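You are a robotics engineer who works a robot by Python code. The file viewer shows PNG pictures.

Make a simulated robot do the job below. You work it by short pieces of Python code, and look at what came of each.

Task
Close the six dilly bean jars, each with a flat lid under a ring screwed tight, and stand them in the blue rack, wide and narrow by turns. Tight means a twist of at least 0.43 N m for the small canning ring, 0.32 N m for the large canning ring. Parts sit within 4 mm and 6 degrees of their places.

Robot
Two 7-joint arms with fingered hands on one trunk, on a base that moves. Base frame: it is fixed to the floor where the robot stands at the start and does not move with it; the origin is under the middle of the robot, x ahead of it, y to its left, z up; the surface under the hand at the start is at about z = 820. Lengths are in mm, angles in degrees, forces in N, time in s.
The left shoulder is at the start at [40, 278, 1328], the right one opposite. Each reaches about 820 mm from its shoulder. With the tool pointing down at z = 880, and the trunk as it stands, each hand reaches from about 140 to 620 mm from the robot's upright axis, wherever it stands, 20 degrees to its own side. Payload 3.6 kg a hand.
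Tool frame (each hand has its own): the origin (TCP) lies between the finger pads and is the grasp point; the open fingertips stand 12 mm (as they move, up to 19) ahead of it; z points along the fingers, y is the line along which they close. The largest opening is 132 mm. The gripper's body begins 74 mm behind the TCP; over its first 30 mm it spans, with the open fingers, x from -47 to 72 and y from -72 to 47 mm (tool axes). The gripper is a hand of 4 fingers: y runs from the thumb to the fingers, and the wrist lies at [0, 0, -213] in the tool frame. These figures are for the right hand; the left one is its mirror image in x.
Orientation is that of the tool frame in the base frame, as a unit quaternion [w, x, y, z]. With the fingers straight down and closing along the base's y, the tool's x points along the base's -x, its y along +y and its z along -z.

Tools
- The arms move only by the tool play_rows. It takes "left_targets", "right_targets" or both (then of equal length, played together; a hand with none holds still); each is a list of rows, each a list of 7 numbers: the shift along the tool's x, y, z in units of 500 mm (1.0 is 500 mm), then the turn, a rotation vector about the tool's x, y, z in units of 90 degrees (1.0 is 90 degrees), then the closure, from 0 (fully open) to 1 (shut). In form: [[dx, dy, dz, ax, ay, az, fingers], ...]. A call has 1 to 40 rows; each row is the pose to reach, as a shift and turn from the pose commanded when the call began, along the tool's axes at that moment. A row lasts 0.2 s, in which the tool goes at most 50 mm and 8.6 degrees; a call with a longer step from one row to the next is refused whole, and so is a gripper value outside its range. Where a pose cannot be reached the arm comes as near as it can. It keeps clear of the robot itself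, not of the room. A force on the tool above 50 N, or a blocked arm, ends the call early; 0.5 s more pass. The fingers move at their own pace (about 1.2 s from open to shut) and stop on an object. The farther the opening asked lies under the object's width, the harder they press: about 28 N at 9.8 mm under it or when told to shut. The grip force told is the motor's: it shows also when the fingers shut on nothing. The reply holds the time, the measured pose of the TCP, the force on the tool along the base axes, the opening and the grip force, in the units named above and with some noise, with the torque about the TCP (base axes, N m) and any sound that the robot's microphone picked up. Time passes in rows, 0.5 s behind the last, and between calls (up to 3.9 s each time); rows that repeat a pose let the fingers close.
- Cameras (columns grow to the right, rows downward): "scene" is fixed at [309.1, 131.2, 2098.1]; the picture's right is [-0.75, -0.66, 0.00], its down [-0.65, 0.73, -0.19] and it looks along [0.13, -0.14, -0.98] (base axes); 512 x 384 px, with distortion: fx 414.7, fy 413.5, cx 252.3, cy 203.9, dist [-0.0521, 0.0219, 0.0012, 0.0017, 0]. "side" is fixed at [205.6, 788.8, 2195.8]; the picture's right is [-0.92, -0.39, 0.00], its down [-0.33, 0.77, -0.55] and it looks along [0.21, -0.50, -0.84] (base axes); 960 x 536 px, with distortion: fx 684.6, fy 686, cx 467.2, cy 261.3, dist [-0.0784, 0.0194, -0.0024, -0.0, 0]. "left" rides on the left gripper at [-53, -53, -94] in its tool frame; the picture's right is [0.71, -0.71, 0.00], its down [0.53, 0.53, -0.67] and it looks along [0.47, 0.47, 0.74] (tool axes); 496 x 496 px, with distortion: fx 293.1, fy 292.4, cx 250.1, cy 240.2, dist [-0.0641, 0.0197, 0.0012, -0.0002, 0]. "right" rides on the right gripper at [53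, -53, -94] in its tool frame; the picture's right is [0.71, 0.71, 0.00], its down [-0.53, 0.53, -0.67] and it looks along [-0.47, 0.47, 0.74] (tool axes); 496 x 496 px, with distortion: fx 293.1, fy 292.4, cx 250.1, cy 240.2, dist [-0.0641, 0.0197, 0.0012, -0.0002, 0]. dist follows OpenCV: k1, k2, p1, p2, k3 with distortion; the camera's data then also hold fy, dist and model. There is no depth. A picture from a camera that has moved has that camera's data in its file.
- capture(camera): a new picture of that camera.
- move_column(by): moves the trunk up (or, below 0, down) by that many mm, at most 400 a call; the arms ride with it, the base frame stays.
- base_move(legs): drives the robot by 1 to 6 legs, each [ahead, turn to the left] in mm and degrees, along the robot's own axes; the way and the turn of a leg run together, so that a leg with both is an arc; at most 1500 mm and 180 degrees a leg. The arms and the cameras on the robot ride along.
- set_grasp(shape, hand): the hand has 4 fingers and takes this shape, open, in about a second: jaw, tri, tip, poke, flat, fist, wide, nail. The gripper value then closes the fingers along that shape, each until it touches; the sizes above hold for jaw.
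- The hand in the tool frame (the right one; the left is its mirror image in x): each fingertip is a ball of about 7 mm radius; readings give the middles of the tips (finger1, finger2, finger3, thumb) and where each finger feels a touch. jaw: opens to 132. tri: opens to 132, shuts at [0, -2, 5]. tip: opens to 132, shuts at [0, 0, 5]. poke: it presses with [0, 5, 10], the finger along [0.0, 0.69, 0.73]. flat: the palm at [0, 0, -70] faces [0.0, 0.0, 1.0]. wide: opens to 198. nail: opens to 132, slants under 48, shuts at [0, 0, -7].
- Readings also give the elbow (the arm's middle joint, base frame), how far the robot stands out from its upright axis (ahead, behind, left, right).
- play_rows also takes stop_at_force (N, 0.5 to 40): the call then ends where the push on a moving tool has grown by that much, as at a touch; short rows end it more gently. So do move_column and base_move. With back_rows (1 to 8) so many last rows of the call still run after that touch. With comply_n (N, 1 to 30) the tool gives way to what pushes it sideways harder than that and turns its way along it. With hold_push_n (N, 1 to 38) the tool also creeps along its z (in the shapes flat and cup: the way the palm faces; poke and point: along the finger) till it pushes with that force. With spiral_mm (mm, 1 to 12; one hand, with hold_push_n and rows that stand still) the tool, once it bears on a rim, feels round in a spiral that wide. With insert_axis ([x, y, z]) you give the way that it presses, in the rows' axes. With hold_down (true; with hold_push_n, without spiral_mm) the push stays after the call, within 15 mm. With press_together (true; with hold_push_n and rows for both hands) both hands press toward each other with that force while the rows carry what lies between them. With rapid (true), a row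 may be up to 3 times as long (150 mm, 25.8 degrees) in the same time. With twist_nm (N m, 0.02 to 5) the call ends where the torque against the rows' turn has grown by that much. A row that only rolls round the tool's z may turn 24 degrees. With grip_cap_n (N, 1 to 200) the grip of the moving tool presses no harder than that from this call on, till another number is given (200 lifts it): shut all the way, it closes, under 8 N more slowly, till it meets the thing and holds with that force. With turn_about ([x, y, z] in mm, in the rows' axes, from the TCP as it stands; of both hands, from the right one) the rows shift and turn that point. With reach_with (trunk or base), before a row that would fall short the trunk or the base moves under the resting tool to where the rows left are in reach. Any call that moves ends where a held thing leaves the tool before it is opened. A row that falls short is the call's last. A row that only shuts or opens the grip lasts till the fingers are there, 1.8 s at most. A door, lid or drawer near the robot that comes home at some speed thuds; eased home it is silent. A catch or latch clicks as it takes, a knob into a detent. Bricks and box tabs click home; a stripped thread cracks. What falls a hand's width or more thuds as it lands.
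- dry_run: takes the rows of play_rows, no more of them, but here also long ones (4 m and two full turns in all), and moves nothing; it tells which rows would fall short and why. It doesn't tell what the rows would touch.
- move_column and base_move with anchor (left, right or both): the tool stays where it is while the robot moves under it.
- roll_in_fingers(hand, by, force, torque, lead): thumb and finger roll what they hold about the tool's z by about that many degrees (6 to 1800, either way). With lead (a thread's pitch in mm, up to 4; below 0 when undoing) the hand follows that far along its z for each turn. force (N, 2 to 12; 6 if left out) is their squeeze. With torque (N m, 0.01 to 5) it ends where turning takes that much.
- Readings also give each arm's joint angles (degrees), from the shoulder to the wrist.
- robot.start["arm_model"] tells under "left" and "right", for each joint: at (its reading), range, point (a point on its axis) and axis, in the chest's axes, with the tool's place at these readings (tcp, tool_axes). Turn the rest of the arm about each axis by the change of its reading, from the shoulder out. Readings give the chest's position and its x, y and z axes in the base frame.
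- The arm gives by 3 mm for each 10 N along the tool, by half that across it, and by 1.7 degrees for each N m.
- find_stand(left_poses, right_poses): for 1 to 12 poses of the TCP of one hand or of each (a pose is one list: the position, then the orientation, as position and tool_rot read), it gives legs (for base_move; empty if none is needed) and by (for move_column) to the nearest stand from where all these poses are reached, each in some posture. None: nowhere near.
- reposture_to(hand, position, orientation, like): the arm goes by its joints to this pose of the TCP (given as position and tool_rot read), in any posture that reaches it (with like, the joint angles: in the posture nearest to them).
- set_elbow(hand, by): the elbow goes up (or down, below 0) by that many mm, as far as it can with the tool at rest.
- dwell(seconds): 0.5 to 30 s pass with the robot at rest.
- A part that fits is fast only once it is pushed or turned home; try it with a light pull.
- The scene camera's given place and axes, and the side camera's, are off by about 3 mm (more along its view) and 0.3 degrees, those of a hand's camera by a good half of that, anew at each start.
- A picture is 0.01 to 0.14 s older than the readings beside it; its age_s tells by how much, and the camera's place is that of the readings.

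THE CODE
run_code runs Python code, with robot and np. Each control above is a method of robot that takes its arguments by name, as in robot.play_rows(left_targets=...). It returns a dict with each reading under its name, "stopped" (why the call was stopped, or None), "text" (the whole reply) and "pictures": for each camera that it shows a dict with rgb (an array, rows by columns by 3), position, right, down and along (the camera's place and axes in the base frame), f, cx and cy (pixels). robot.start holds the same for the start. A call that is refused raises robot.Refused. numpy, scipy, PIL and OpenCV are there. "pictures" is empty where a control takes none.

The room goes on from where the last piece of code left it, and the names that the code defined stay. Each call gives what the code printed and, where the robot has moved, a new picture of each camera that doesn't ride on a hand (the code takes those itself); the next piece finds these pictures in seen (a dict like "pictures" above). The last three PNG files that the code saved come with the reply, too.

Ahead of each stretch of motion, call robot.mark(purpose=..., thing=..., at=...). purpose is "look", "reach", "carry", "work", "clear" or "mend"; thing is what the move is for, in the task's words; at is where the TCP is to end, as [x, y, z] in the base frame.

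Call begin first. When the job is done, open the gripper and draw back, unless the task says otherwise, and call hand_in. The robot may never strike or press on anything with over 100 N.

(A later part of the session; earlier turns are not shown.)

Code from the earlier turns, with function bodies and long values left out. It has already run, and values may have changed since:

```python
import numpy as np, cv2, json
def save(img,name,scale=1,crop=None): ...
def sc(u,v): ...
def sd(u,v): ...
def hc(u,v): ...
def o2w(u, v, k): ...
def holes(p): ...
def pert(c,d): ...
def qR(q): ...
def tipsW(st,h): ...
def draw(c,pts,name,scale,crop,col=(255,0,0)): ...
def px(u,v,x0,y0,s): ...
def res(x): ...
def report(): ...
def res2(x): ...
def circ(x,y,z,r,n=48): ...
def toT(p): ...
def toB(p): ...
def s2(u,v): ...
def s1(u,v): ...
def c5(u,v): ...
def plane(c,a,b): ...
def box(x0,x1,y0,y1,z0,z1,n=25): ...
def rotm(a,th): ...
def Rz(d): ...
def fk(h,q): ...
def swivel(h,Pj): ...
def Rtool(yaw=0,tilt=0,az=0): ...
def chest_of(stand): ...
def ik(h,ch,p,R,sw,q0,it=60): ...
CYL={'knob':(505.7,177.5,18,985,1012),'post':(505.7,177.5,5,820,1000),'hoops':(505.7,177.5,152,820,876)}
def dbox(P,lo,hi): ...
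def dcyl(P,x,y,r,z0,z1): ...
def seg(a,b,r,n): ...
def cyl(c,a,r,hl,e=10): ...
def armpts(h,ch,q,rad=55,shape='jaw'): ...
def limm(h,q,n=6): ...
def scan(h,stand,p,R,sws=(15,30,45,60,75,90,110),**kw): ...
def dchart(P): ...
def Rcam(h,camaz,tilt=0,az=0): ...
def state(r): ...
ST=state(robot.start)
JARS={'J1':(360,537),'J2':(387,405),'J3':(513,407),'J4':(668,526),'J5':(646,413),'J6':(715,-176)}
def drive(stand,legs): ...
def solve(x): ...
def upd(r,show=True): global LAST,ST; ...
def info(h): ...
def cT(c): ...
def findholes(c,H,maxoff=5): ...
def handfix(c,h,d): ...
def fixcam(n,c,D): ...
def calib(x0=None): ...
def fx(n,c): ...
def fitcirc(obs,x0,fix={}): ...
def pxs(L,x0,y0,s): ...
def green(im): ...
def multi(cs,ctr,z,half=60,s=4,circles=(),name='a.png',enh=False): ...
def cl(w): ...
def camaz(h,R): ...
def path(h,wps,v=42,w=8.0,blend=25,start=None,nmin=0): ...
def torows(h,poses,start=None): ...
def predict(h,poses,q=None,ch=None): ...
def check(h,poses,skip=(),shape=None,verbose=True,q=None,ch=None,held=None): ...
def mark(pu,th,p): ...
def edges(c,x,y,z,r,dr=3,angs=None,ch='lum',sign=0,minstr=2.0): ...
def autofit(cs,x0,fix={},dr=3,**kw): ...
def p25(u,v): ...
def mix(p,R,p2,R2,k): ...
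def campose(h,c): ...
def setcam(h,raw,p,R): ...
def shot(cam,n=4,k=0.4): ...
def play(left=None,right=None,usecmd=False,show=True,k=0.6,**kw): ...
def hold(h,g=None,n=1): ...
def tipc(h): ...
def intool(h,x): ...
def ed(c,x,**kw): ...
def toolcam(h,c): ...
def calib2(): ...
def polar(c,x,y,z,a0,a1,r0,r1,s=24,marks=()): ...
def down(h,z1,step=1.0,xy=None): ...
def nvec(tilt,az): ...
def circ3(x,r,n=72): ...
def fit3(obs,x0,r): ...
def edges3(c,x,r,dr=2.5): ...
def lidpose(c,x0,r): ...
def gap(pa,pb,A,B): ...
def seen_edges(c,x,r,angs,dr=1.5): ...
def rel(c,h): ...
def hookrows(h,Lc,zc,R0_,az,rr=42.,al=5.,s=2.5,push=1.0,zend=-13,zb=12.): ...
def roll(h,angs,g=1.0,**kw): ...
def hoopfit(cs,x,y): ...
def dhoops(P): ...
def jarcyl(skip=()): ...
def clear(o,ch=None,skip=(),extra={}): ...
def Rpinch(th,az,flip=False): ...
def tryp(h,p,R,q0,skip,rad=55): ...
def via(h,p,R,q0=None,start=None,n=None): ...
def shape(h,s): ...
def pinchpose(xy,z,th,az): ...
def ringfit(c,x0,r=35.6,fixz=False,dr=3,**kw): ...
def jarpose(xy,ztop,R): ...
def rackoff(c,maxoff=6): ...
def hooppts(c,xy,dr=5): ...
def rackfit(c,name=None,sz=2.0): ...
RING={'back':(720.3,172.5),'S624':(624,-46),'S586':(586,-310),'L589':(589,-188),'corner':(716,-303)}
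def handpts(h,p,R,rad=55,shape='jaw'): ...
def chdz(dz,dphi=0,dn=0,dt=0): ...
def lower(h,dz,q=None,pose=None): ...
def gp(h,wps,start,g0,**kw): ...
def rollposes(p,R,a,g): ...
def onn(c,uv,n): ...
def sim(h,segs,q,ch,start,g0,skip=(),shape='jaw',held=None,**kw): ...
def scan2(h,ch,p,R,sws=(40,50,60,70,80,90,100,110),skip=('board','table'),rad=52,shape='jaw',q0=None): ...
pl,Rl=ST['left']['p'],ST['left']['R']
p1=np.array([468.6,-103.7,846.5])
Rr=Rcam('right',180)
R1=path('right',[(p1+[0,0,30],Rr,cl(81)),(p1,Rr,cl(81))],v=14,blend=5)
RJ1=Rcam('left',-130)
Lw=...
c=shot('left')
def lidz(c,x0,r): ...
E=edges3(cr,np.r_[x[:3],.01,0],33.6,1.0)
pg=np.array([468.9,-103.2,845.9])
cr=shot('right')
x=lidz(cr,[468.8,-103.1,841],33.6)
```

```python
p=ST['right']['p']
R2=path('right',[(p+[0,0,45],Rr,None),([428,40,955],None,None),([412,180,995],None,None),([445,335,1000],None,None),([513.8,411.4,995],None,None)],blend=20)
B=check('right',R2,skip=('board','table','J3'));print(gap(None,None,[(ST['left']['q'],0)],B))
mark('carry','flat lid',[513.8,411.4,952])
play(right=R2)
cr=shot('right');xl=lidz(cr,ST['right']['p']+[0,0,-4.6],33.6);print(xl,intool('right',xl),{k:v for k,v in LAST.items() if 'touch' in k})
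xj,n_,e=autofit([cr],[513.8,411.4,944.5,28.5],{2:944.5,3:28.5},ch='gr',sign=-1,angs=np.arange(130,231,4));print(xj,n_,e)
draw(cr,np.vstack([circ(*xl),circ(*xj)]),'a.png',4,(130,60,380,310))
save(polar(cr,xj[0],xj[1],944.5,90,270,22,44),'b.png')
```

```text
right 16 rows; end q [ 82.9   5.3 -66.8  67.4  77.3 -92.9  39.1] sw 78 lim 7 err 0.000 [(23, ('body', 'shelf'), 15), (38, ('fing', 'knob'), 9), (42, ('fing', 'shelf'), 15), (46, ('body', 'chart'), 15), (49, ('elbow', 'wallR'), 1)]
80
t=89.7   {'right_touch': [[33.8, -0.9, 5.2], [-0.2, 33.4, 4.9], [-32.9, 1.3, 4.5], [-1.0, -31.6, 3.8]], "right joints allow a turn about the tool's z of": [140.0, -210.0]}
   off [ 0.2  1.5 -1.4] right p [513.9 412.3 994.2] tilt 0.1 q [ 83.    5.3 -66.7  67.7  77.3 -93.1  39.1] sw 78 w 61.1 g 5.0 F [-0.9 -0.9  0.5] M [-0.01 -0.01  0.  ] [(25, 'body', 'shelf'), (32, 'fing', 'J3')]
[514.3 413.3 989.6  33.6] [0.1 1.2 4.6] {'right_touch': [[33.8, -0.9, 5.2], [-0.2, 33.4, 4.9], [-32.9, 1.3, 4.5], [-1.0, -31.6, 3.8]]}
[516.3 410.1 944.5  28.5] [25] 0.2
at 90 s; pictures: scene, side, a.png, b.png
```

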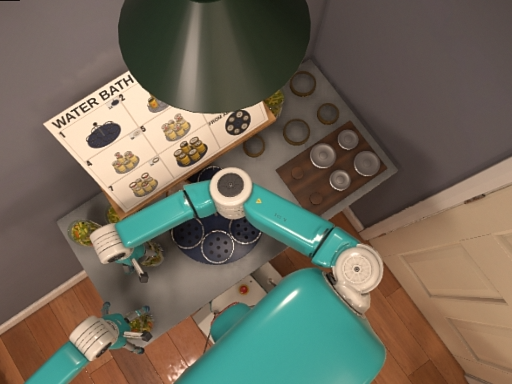

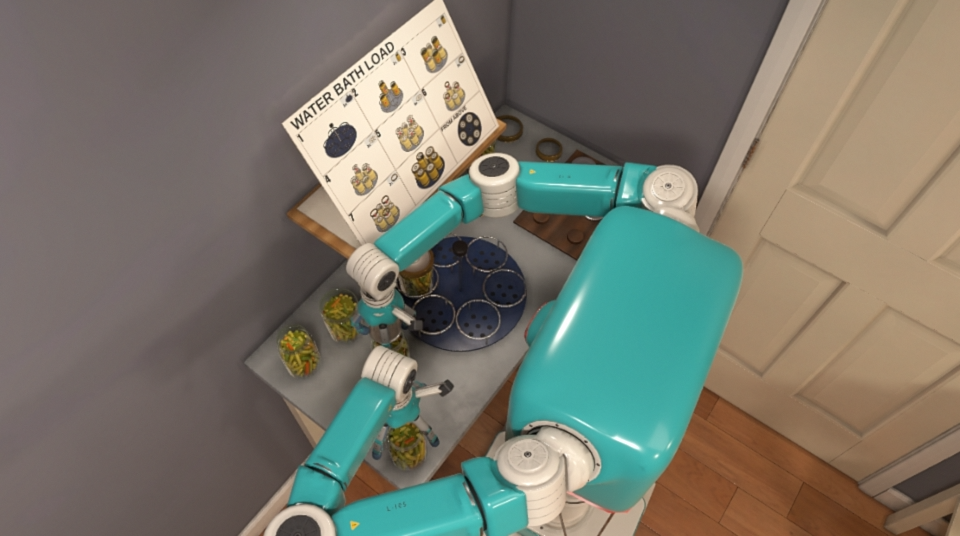

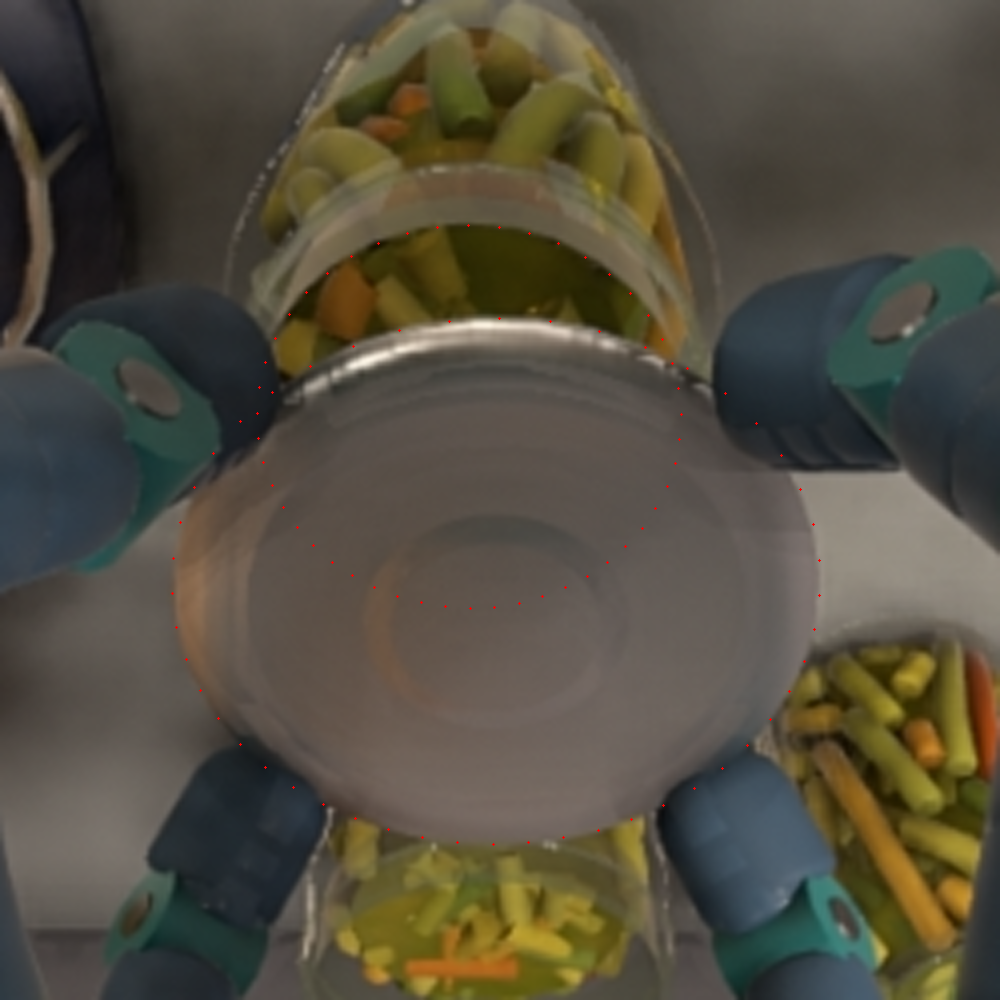

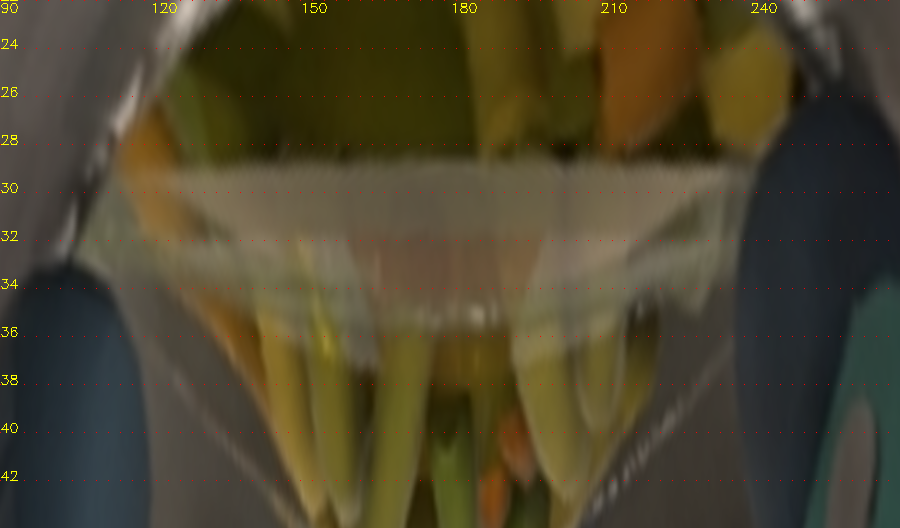

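```python
cL=shot('left',8);ca=camaz('left',ST['left']['R'])
x1,n_,e=autofit([cL],[358.5,544.5,944.5,28.5],{2:944.5},ch='gr',sign=-1,angs=np.arange(ca-70,ca+71,4));print(x1,n_,e)
x1b,n_,e=autofit([cL],[358.5,544.5,944.5,28.5],{2:944.5,3:28.5},ch='gr',sign=-1,angs=np.arange(ca-50,ca+51,4));print(x1b,n_,e)
im=polar(cL,x1b[0],x1b[1],944.5,ca-180,ca+180,22,42)
save(np.vstack([im,green(im)]),'a.png')
print(autofit([cr],[516.3,410.1,944.5,28.5],{2:944.5},ch='gr',sign=-1,angs=np.arange(120,236,3)))
save(cL['rgb'],'b.png',6,(180,70,330,220))
```

```text
[360.3 547.5 944.5  28.1] [33] 0.4
[360.5 547.7 944.5  28.5] [21] 0.2
(array([516.7, 410. , 944.5,  28.9]), [38], 0.2)
at 90 s; pictures: a.png, b.png
```

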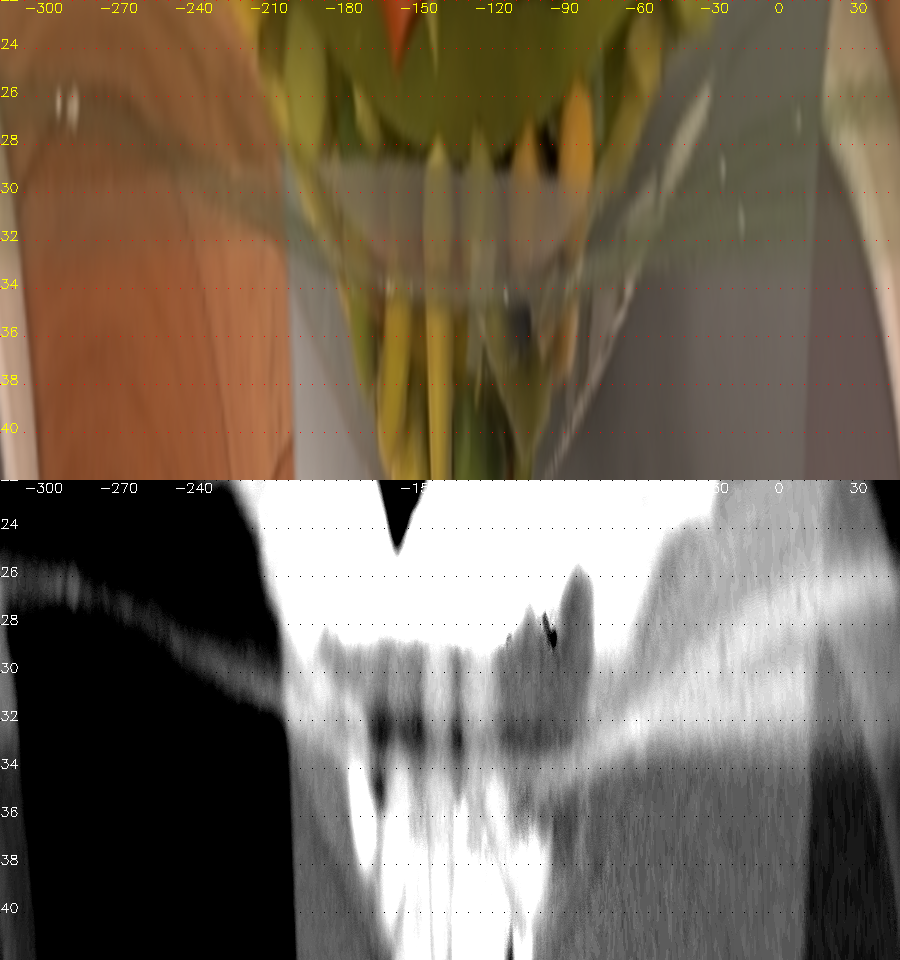

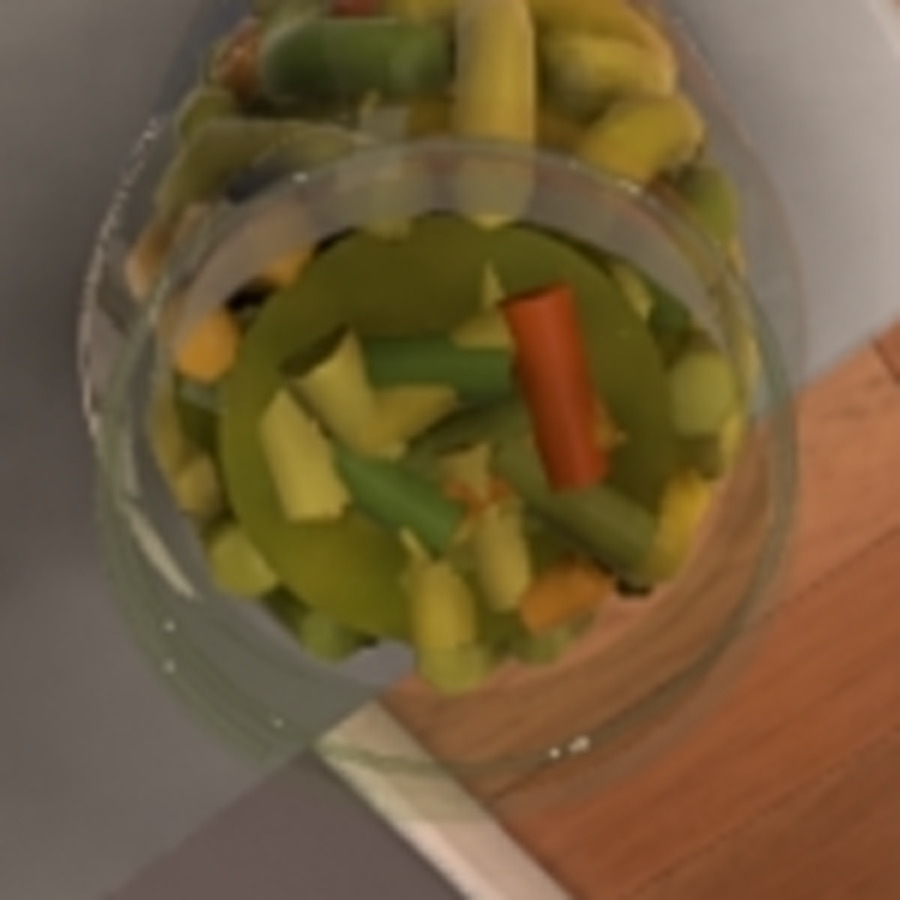

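```python
p=ST['right']['p'];xy=p[:2]+xj[:2]-xl[:2];print(xy)
mark('carry','flat lid',[*xy,952])
play(right=path('right',[(np.r_[xy,975],Rr,None),(np.r_[xy,956],Rr,None)],v=14,blend=4))
cr=shot('right',8);xl2=lidz(cr,ST['right']['p']+[0,0,-4.6],33.6);print(xl2,intool('right',xl2))
save(polar(cr,xl2[0],xl2[1],944.5,0,360,24,46),'b.png')
draw(cr,np.vstack([circ(xl2[0],xl2[1],944.5,33),circ(xl2[0],xl2[1],930,33)]),'a.png',4,(130,60,380,310))
```

```text
[515.5 409.1]
t=91.2   {'right_touch': [[33.2, -0.7, 4.6], [1.3, 33.4, 4.7], [-32.8, 1.5, 4.7], [-0.7, -32.2, 5.0]], "right joints allow a turn about the tool's z of": [140.0, -210.0]}
   off [-0.1 -0.1  0.6] right p [515.5 409.1 956.4] tilt 0.0 q [ 79.5   4.7 -68.9  66.4  74.7 -90.   38. ] sw 78 w 61.6 g 5.0 F [ 0.2 -1.  -0.3] M [-0.03 -0.02 -0.01] [(-5, 'fing', 'J3'), (25, 'body', 'shelf')]
[516.8 409.8 952.2  33.6] [-0.4  1.6  4.7]
at 91 s; pictures: scene, side, b.png, a.png
```

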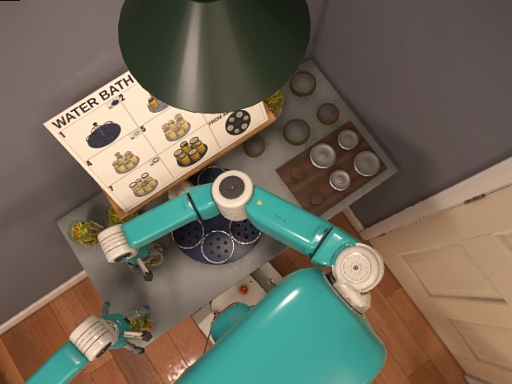

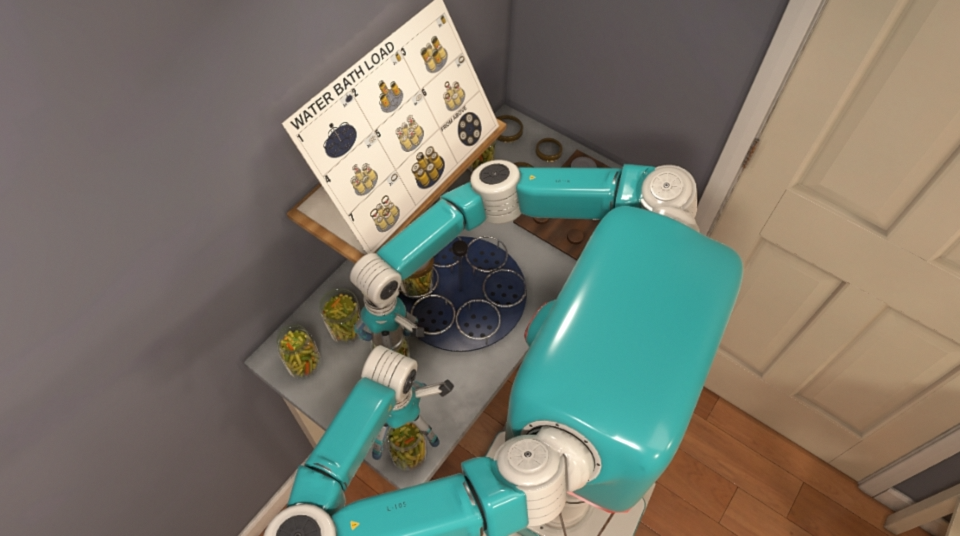

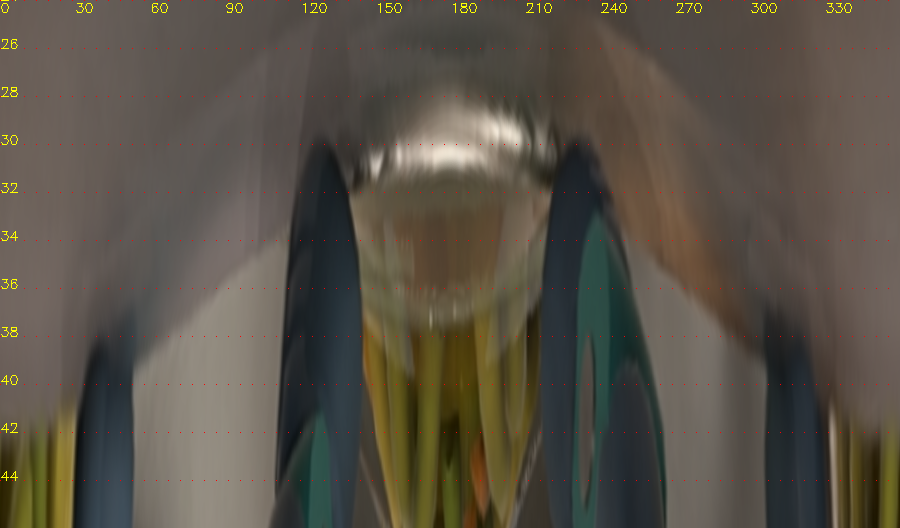

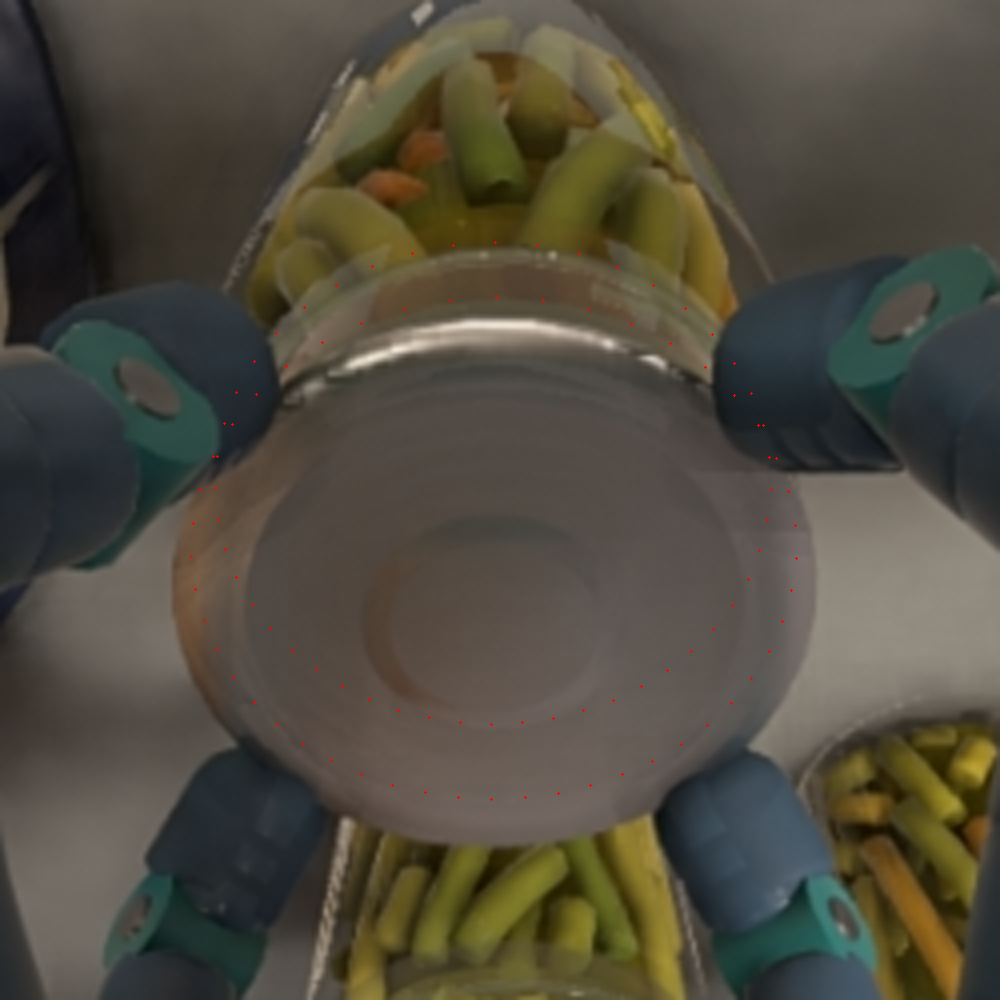

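```python
p=ST['right']['p'].copy()
play(right=[(p-[0,0,k],Rr,1.) for k in(1.5,3,4.3)],stop_at_force=2.5)
print({k:v for k,v in LAST.items() if 'touch' in k})
cr=shot('right',6);xl2=lidz(cr,ST['right']['p']+[0,0,-4.6],33.6);print(xl2,intool('right',xl2))
save(polar(cr,xl2[0],xl2[1],944.5,90,270,24,46),'b.png')
```

```text
t=92.3   {'right_touch': [[32.0, -0.7, 4.8], [1.4, 33.7, 4.9], [-33.1, 1.6, 4.9], [-1.1, -32.7, 4.3]], "right joints allow a turn about the tool's z of": [140.0, -210.0]}
   off [-0.6 -1.2 -0.8] right p [515.  408.2 952.1] tilt 0.0 q [ 79.    4.5 -69.2  66.3  74.3 -89.6  38. ] sw 78 w 61.3 g 5.8 F [-0.7  0.2  1.2] M [-0.01  0.04  0.  ] [(-10, 'fing', 'J3'), (25, 'wrist', 'shelf')]
{'right_touch': [[32.0, -0.7, 4.8], [1.4, 33.7, 4.9], [-33.1, 1.6, 4.9], [-1.1, -32.7, 4.3]]}
[516.  409.3 947.   33.6] [-0.4  1.6  4.7]
at 92 s; pictures: scene, side, b.png
```

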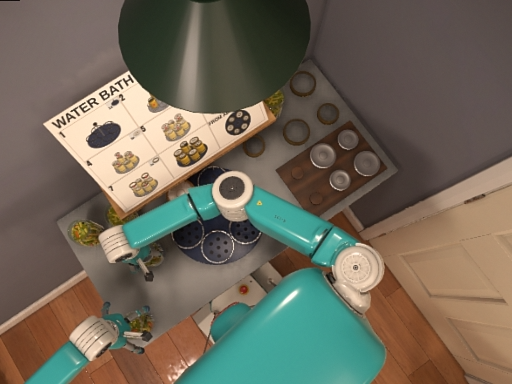

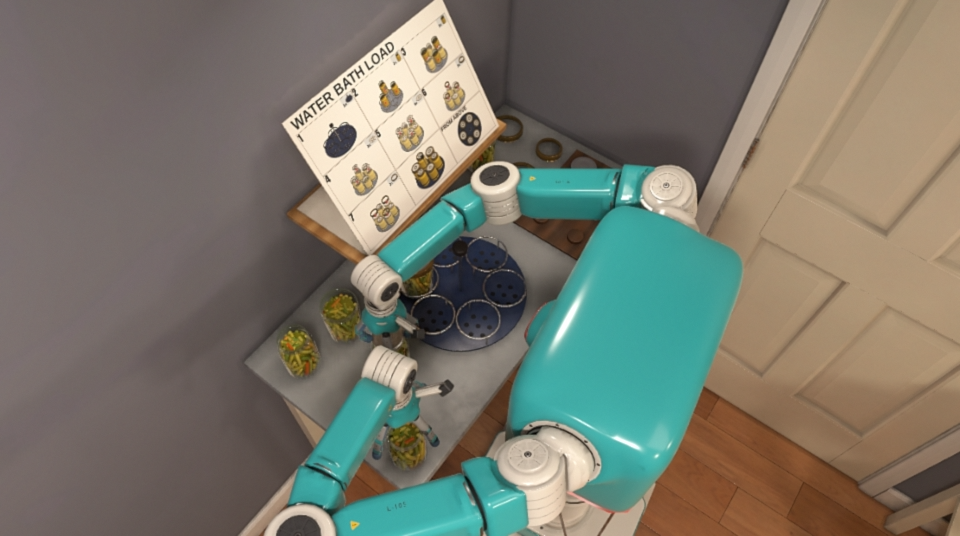

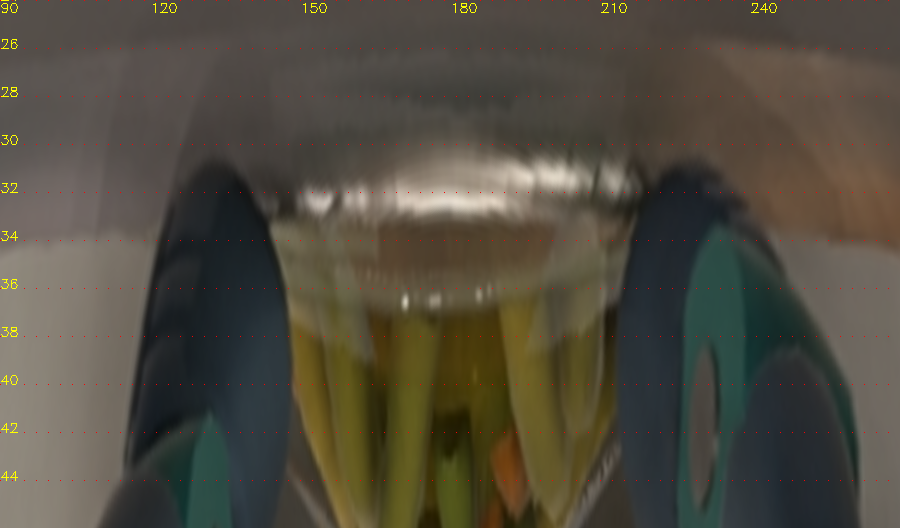

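```python
p=ST['right']['p'].copy()
mark('clear','flat lid',p+[0,0,25])
play(right=[(p,Rr,cl(66)),(p,Rr,cl(72)),(p,Rr,cl(80)),(p+[0,0,8],Rr,cl(84)),(p+[0,0,22],Rr,cl(84))])
cr=shot('right',8);xl3=lidz(cr,[516,409.3,946.8],33.6);print(xl3)
E=edges3(cr,np.r_[xl3[:3],.01,0],33.6,1.0);print(fit3([(cr,E)],np.r_[xl3[:3],.01,0],33.6))
save(polar(cr,xl3[0],xl3[1],944.5,90,270,24,46),'b.png')
draw(cr,circ(*xl3),'a.png',4,(130,60,380,310))
```

```text
t=94.3   {"right joints allow a turn about the tool's z of": [140.0, -210.0]}
   off [-0.6 -0.1 -0. ] right p [514.2 408.3 973.7] tilt 0.2 q [ 80.7   5.4 -67.5  67.9  75.5 -91.9  39.2] sw 77 w 83.2 g 0.2 F [-0.1  0.3 -0.3] M [-0.03 -0.01 -0.03] [(14, 'fing', 'J3'), (27, 'body', 'shelf')]
[514.1 409.3 946.5  33.6]
(array([514.2, 409.5, 946.3,  -0.8, 290.3]), np.float64(1.2053420153049037))
at 94 s; pictures: scene, side, b.png, a.png
```

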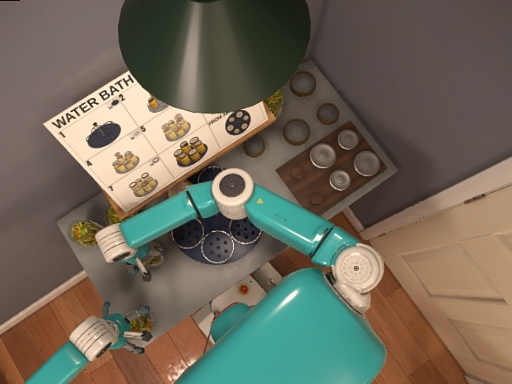

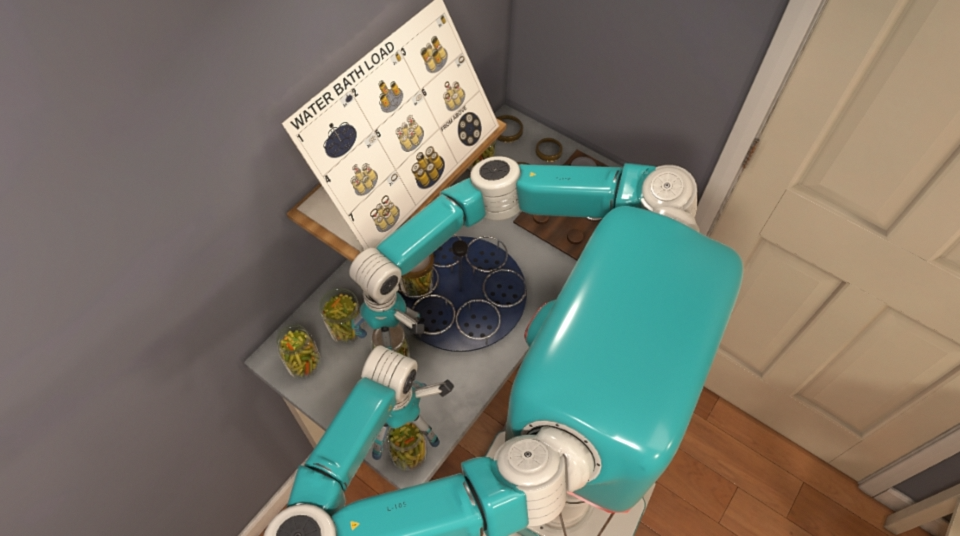

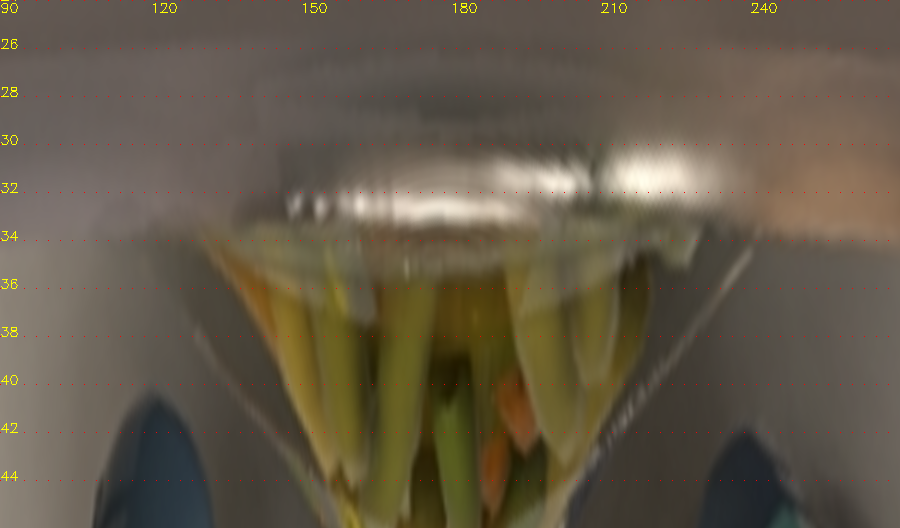

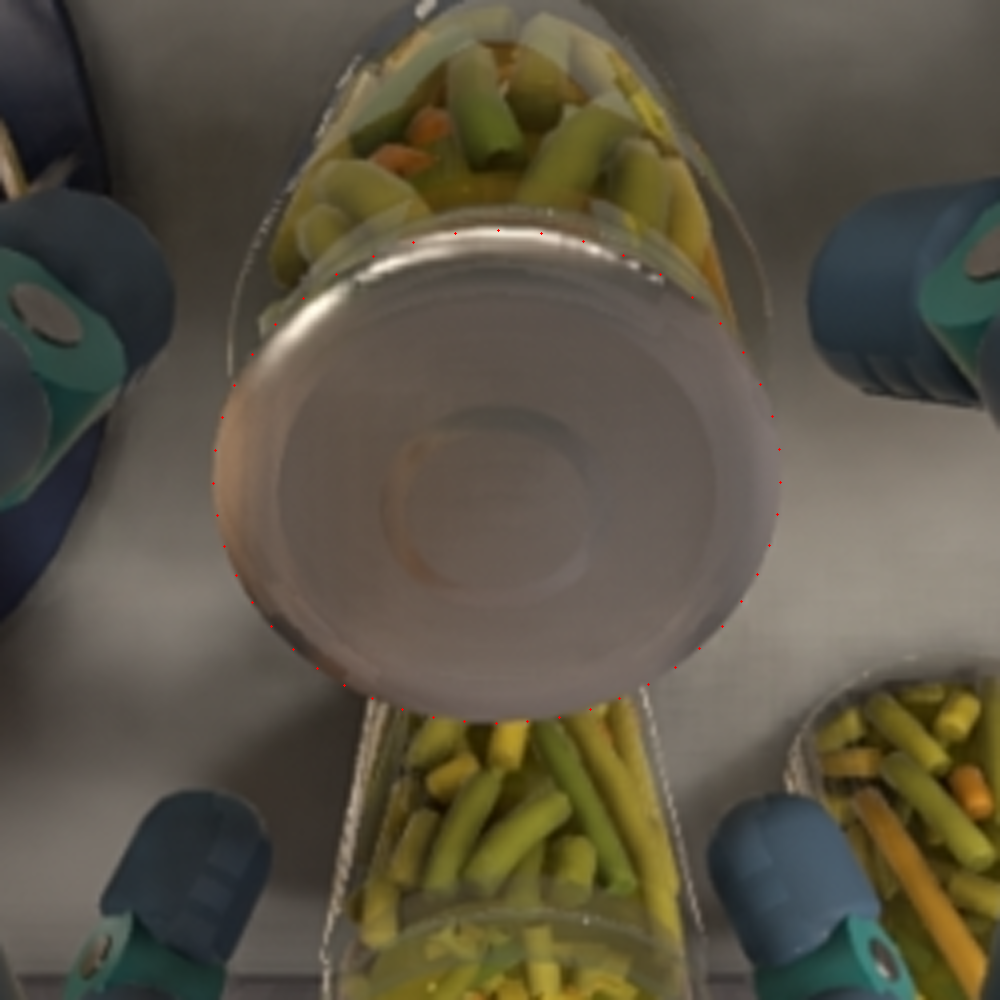

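```python
JARS['J3']=(515.5,409.8);LID={'J3':np.array([515.3,409.5,946.6])}
for k,v in RING.items(): CYL['r'+k]=(*v,44 if k in('L589','corner') else 35,820,839)
def elbow_q(h,q,p,R,sw,ch=None):
    ch=ch or ST['ch'];s0=swivel(h,fk(h,q)[2]);z0=fk(h,q)[2][3][2]
    for s in np.linspace(s0,sw,8)[1:]: q,ok=ik(h,ch,p,R,s,q)
    print('elbow by %.0f'%(fk(h,q)[2][3][2]-z0),ok,q);return q
p=ST['right']['p'];g=cl(90)
Rh=Rcam('right',235,22,55);ph=np.array([575,-105,895.]);pr_=np.array([623.2,-45.8,835.3])
T1=path('right',[(p+[-15,-12,18],Rr,g),([445,335,995],None,None),([412,180,990],None,None),([435,30,960],Rcam('right',205,5,55),None),([500,-70,925],Rcam('right',225,15,55),None),(ph,Rh,None)],blend=20)
B=check('right',T1)
ins=[(pr_+[-8,-11,25],Rh,None),(pr_+[0,0,14],Rcam('right',235,15,55),None),(pr_+[0,0,6],Rcam('right',235,7,55),None),(pr_,Rcam('right',235),None)]
for sw in(80,72,65,58):
    q=elbow_q('right',B[-1][0],ph,Rh,sw)
    T2,B2=sim('right',ins,q,ST['ch'],(ph,Rh),g,blend=6,v=20,w=4,skip=('table',))
```

```text
right 17 rows; end q [ 35.5  86.1 -60.3 100.2  96.8 -43.7 -75.6] sw 108 lim 5 err 0.000 [(20, ('fing', 'knob'), 5), (21, ('fing', 'J3'), 0), (30, ('fing', 'rL589'), 16), (33, ('body', 'shelf'), 0), (34, ('fing', 'post'), 5)]
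elbow by -99 True [ 11.1  69.5 -18.9  98.9  80.3 -66.4 -76.4]
right 11 rows; end q [ 36.8  51.  -40.6  79.3  62.1 -84.3 -66.8] sw 72 lim 31 err 0.000 [(8, ('fing', 'rS624'), 6), (9, ('wrist', 'shelf'), 5), (12, ('fore', 'shelf'), 8), (20, ('fing', 'rL589'), 1), (33, ('fing', 'board'), 2)]
elbow by -125 True [  8.9  63.8 -11.8  98.8  75.9 -72.5 -77.8]
right 11 rows; end q [ 34.3  48.1 -34.7  79.1  57.9 -87.7 -68.8] sw 66 lim 27 err 0.000 [(8, ('fing', 'rS624'), 6), (9, ('wrist', 'shelf'), 5), (14, ('fore', 'shelf'), 7), (20, ('fing', 'rL589'), 1), (33, ('fing', 'board'), 2)]
elbow by -148 True [  7.9  58.8  -6.3  98.7  71.9 -77.8 -79.3]
right 11 rows; end q [ 32.5  45.4 -29.6  79.   54.  -90.6 -70.7] sw 61 lim 24 err 0.000 [(8, ('fing', 'rS624'), 6), (9, ('wrist', 'shelf'), 5), (16, ('fore', 'shelf'), 7), (20, ('fing', 'rL589'), 1), (33, ('fing', 'board'), 2)]
elbow by -169 True [  7.5  53.7  -1.2  98.7  67.9 -83.  -81.3]
right 11 rows; end q [ 30.9  42.4 -24.6  78.9  49.9 -93.4 -73. ] sw 55 lim 22 err 0.000 [(8, ('fing', 'rS624'), 6), (9, ('wrist', 'shelf'), 5), (17, ('fore', 'shelf'), 7), (20, ('fing', 'rL589'), 1), (33, ('fing', 'board'), 2)]
at 94 s; pictures: none, as the robot has not moved
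```

```python
Rh=Rcam('right',235,25,55);ph=np.array([585,-95,892.])
T1=path('right',[(p+[-15,-12,18],Rr,g),([440,335,995],None,None),([405,180,988],None,None),([435,30,960],Rcam('right',205,5,55),None),([505,-65,925],Rcam('right',225,17,55),None),(ph,Rh,None)],blend=20)
B=check('right',T1)
mark('reach','small canning ring',pr_)
play(right=T1)
q=elbow_q('right',ST['right']['q'],ST['right']['p'],ST['right']['R'],76)
cr=shot('right');x,n_,e=ringfit(cr,[623.2,-45.8,838.5],28.3,fixz=True);print(x,n_,e)
draw(cr,np.vstack([circ(*x),circ(x[0],x[1],822,34.5)]),'a.png',2,(0,0,496,496))
```

```text
right 17 rows; end q [ 35.3  84.5 -60.1  98.7  98.4 -41.3 -77.5] sw 108 lim 5 err 0.000 [(21, ('fing', 'J3'), 0), (26, ('fing', 'knob'), 5), (26, ('fing', 'rL589'), 16), (33, ('body', 'shelf'), 0), (40, ('fing', 'board'), 16)]
t=98.7   {"right joints allow a turn about the tool's z of": [250.0, -90.0]}
   off [3.3 0.2 0.8] right p [587.  -94.9 892.5] tilt 25.1 q [ 36.7  85.  -61.5  98.8  99.  -40.9 -77.4] sw 108 w 88.8 g 0.1 F [ 0.1 -0.1  0.4] M [-0.02 -0.01  0.02] [(29, 'fing', 'rL589'), (44, 'fing', 'board')]
elbow by -111 True [ 11.2  66.  -16.8  97.3  79.4 -66.2 -78. ]
[624.4 -48.2 838.5  28.3] [55] 0.8
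at 99 s; pictures: scene, side, a.png
```

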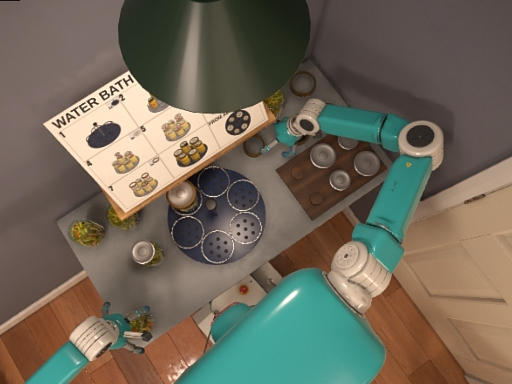

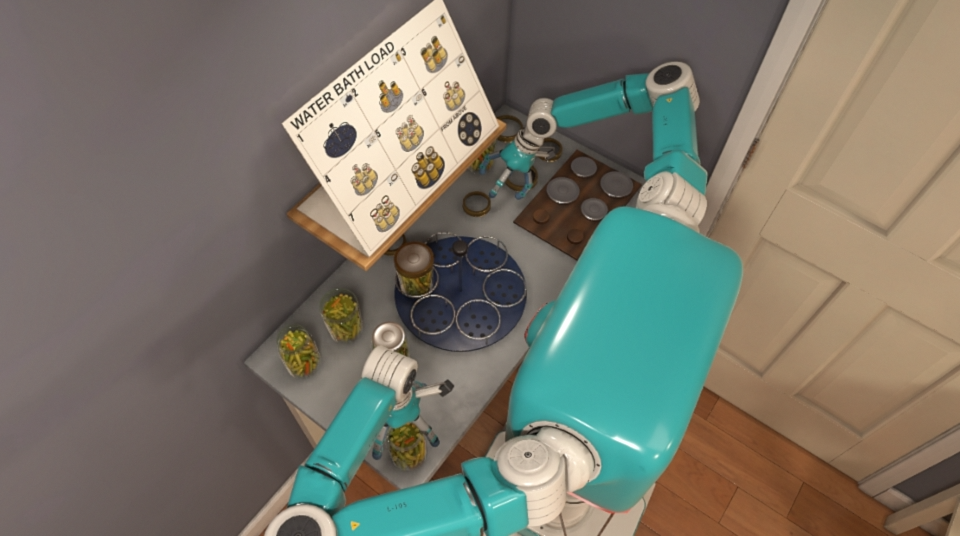

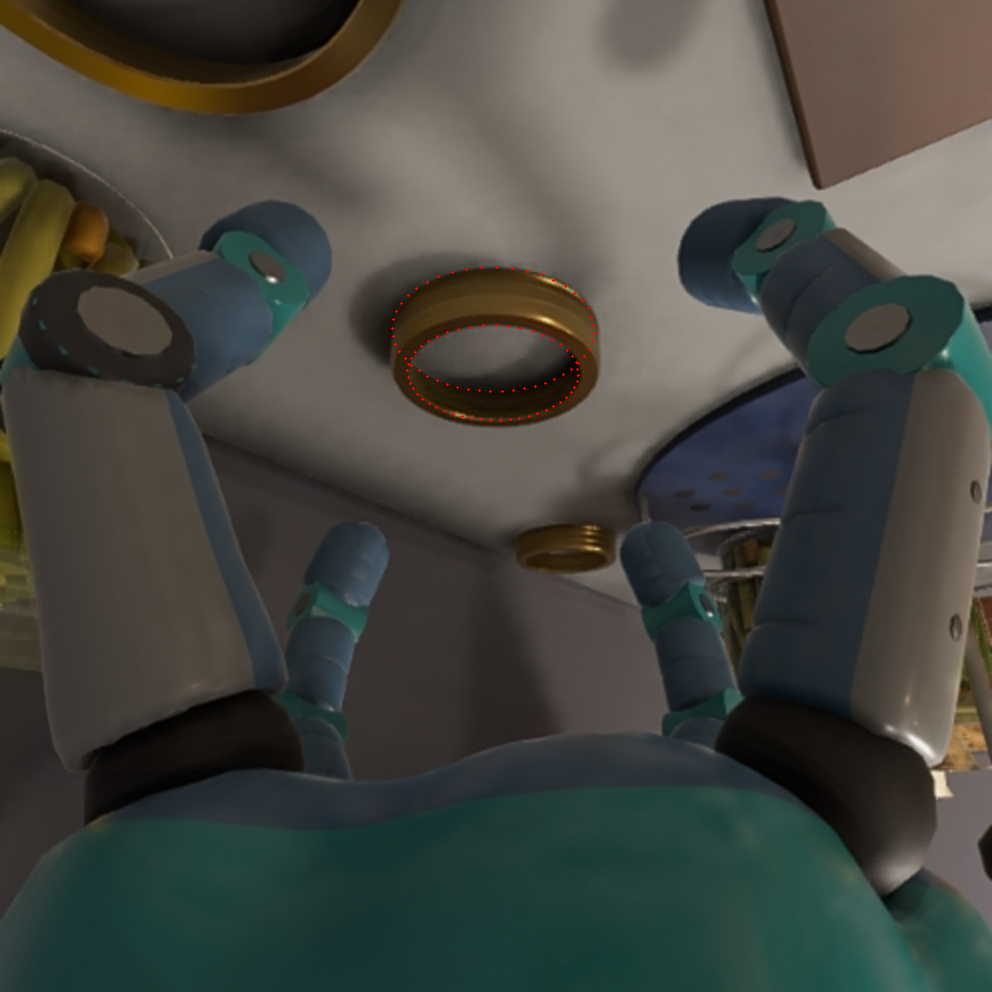

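```python
pr_=np.array([624,-47,835.3])
mark('reach','small canning ring',pr_)
upd(robot.set_elbow(hand='right',by=-115));info('right')
ins=[(pr_+[-9,-13,24],Rh,None),(pr_+[0,0,12.5],Rcam('right',235,17,55),None),(pr_+[0,0,5],Rcam('right',235,8,55),None),(pr_,Rcam('right',235),None)]
CYL['rS624']=(624,-47,35,820,839)
T2=path('right',ins,blend=5,v=20,w=4);B=check('right',T2,skip=('table',))
for (pp,R,g),(q,e) in zip(T2,B):
    o=armpts('right',ST['ch'],q,52);print(pp,round((o['fing'][:,2]-o['fing'][:,3]).min(),1),[(round(a),b,c) for a,b,c in clear(o,skip=('table',))[:3]])
```

```text
t=100.2   {}
right p [588.  -94.4 892.9] tilt 25.1 q [ 11.1  65.7 -16.3  97.4  79.1 -66.5 -77.9] sw 75 w 88.8 g 0.1 F [-1.   0.2  0.3] M [-0.01  0.02 -0.02] [(29, 'fing', 'rL589'), (43, 'fing', 'board')]
right 11 rows; end q [ 36.1  50.1 -38.7  78.8  60.9 -85.3 -67.8] sw 70 lim 30 err 0.000 [(8, ('fing', 'rS624'), 5), (13, ('wrist', 'shelf'), 5), (14, ('fore', 'shelf'), 10), (22, ('fing', 'rL589'), 1), (36, ('fing', 'board'), 1)]
[592.1 -89.1 887.7] 860.3 [(23, 'fing', 'rL589'), (39, 'fing', 'board'), (45, 'wrist', 'shelf')]
[600.4 -78.5 877.4] 850.0 [(22, 'fing', 'rL589'), (36, 'fing', 'board'), (37, 'wrist', 'shelf')]
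[609.6 -66.9 866.1] 838.7 [(25, 'fing', 'rS624'), (29, 'fing', 'rL589'), (31, 'wrist', 'shelf')]
[617.3 -56.7 856.4] 830.2 [(15, 'fing', 'rS624'), (22, 'wrist', 'shelf'), (35, 'fing', 'rL589')]
[621.5 -50.6 851. ] 826.9 [(10, 'fing', 'rS624'), (14, 'wrist', 'shelf'), (32, 'fore', 'shelf')]
[624.  -47.  846.6] 824.7 [(8, 'fing', 'rS624'), (13, 'wrist', 'shelf'), (22, 'fore', 'shelf')]
[624.  -47.  843.4] 823.8 [(9, 'fing', 'rS624'), (14, 'wrist', 'shelf'), (17, 'fore', 'shelf')]
[624.  -47.  840.4] 823.1 [(9, 'fing', 'rS624'), (15, 'fore', 'shelf'), (15, 'wrist', 'shelf')]
[624. -47. 838.] 823.0 [(9, 'fing', 'rS624'), (14, 'fore', 'shelf'), (17, 'wrist', 'shelf')]
[624.  -47.  836.2] 823.1 [(10, 'fing', 'rS624'), (14, 'fore', 'shelf'), (19, 'wrist', 'shelf')]
[624.  -47.  835.3] 823.2 [(10, 'fing', 'rS624'), (14, 'fore', 'shelf'), (20, 'wrist', 'shelf')]
at 100 s; pictures: scene, side
```

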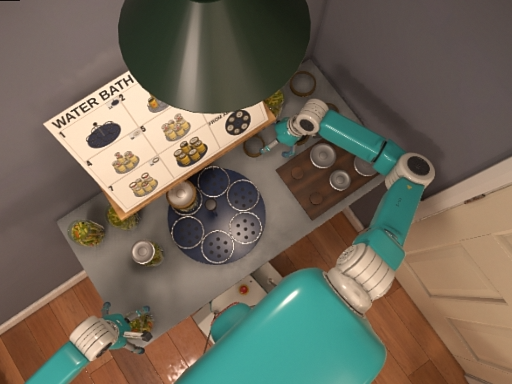

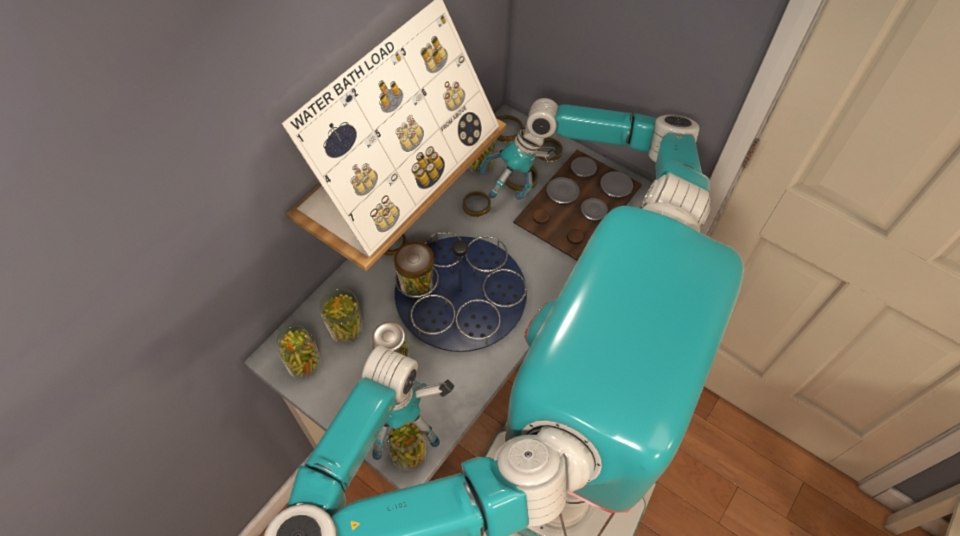

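```python
ins=[(pr_+[-9,-13,25],Rh,None),(pr_+[0,0,14],Rcam('right',235,17,55),None),(pr_+[0,0,7],Rcam('right',235,8,55),None),(pr_+[0,0,1.5],Rcam('right',235),None)]
T2=path('right',ins,blend=5,v=20,w=4);B=check('right',T2,skip=('table',))
play(right=T2,stop_at_force=8)
cr=shot('right');x,n_,e=ringfit(cr,[624,-47,838.5],28.3);print(x,n_,e,intool('right',x))
draw(cr,np.vstack([circ(*x),circ(x[0],x[1],822,34.5)]),'a.png',2,(0,0,496,496))
```

```text
right 11 rows; end q [ 36.1  50.2 -38.7  78.9  61.  -85.5 -67.7] sw 70 lim 30 err 0.000 [(8, ('fing', 'rS624'), 5), (11, ('wrist', 'shelf'), 5), (12, ('fore', 'shelf'), 10), (23, ('fing', 'rL589'), 1), (35, ('wrist', 'chart'), 5)]
t=104.6   {"right joints allow a turn about the tool's z of": [300.0, -110.0]}
   off [-2.2  0.5 -0.9] right p [622.7 -46.7 836.3] tilt 0.2 q [ 35.4  50.7 -38.4  80.   61.2 -85.4 -67.2] sw 70 w 88.8 g 0.0 F [ 0.2 -0.4  0.1] M [-0.01  0.03  0.05] [(2, 'fing', 'table'), (5, 'fing', 'rS624')]
[627.5 -45.1 836.4  28.3] [60] 0.3 [-6.1  0.9 -0.5]
at 105 s; pictures: scene, side, a.png
```

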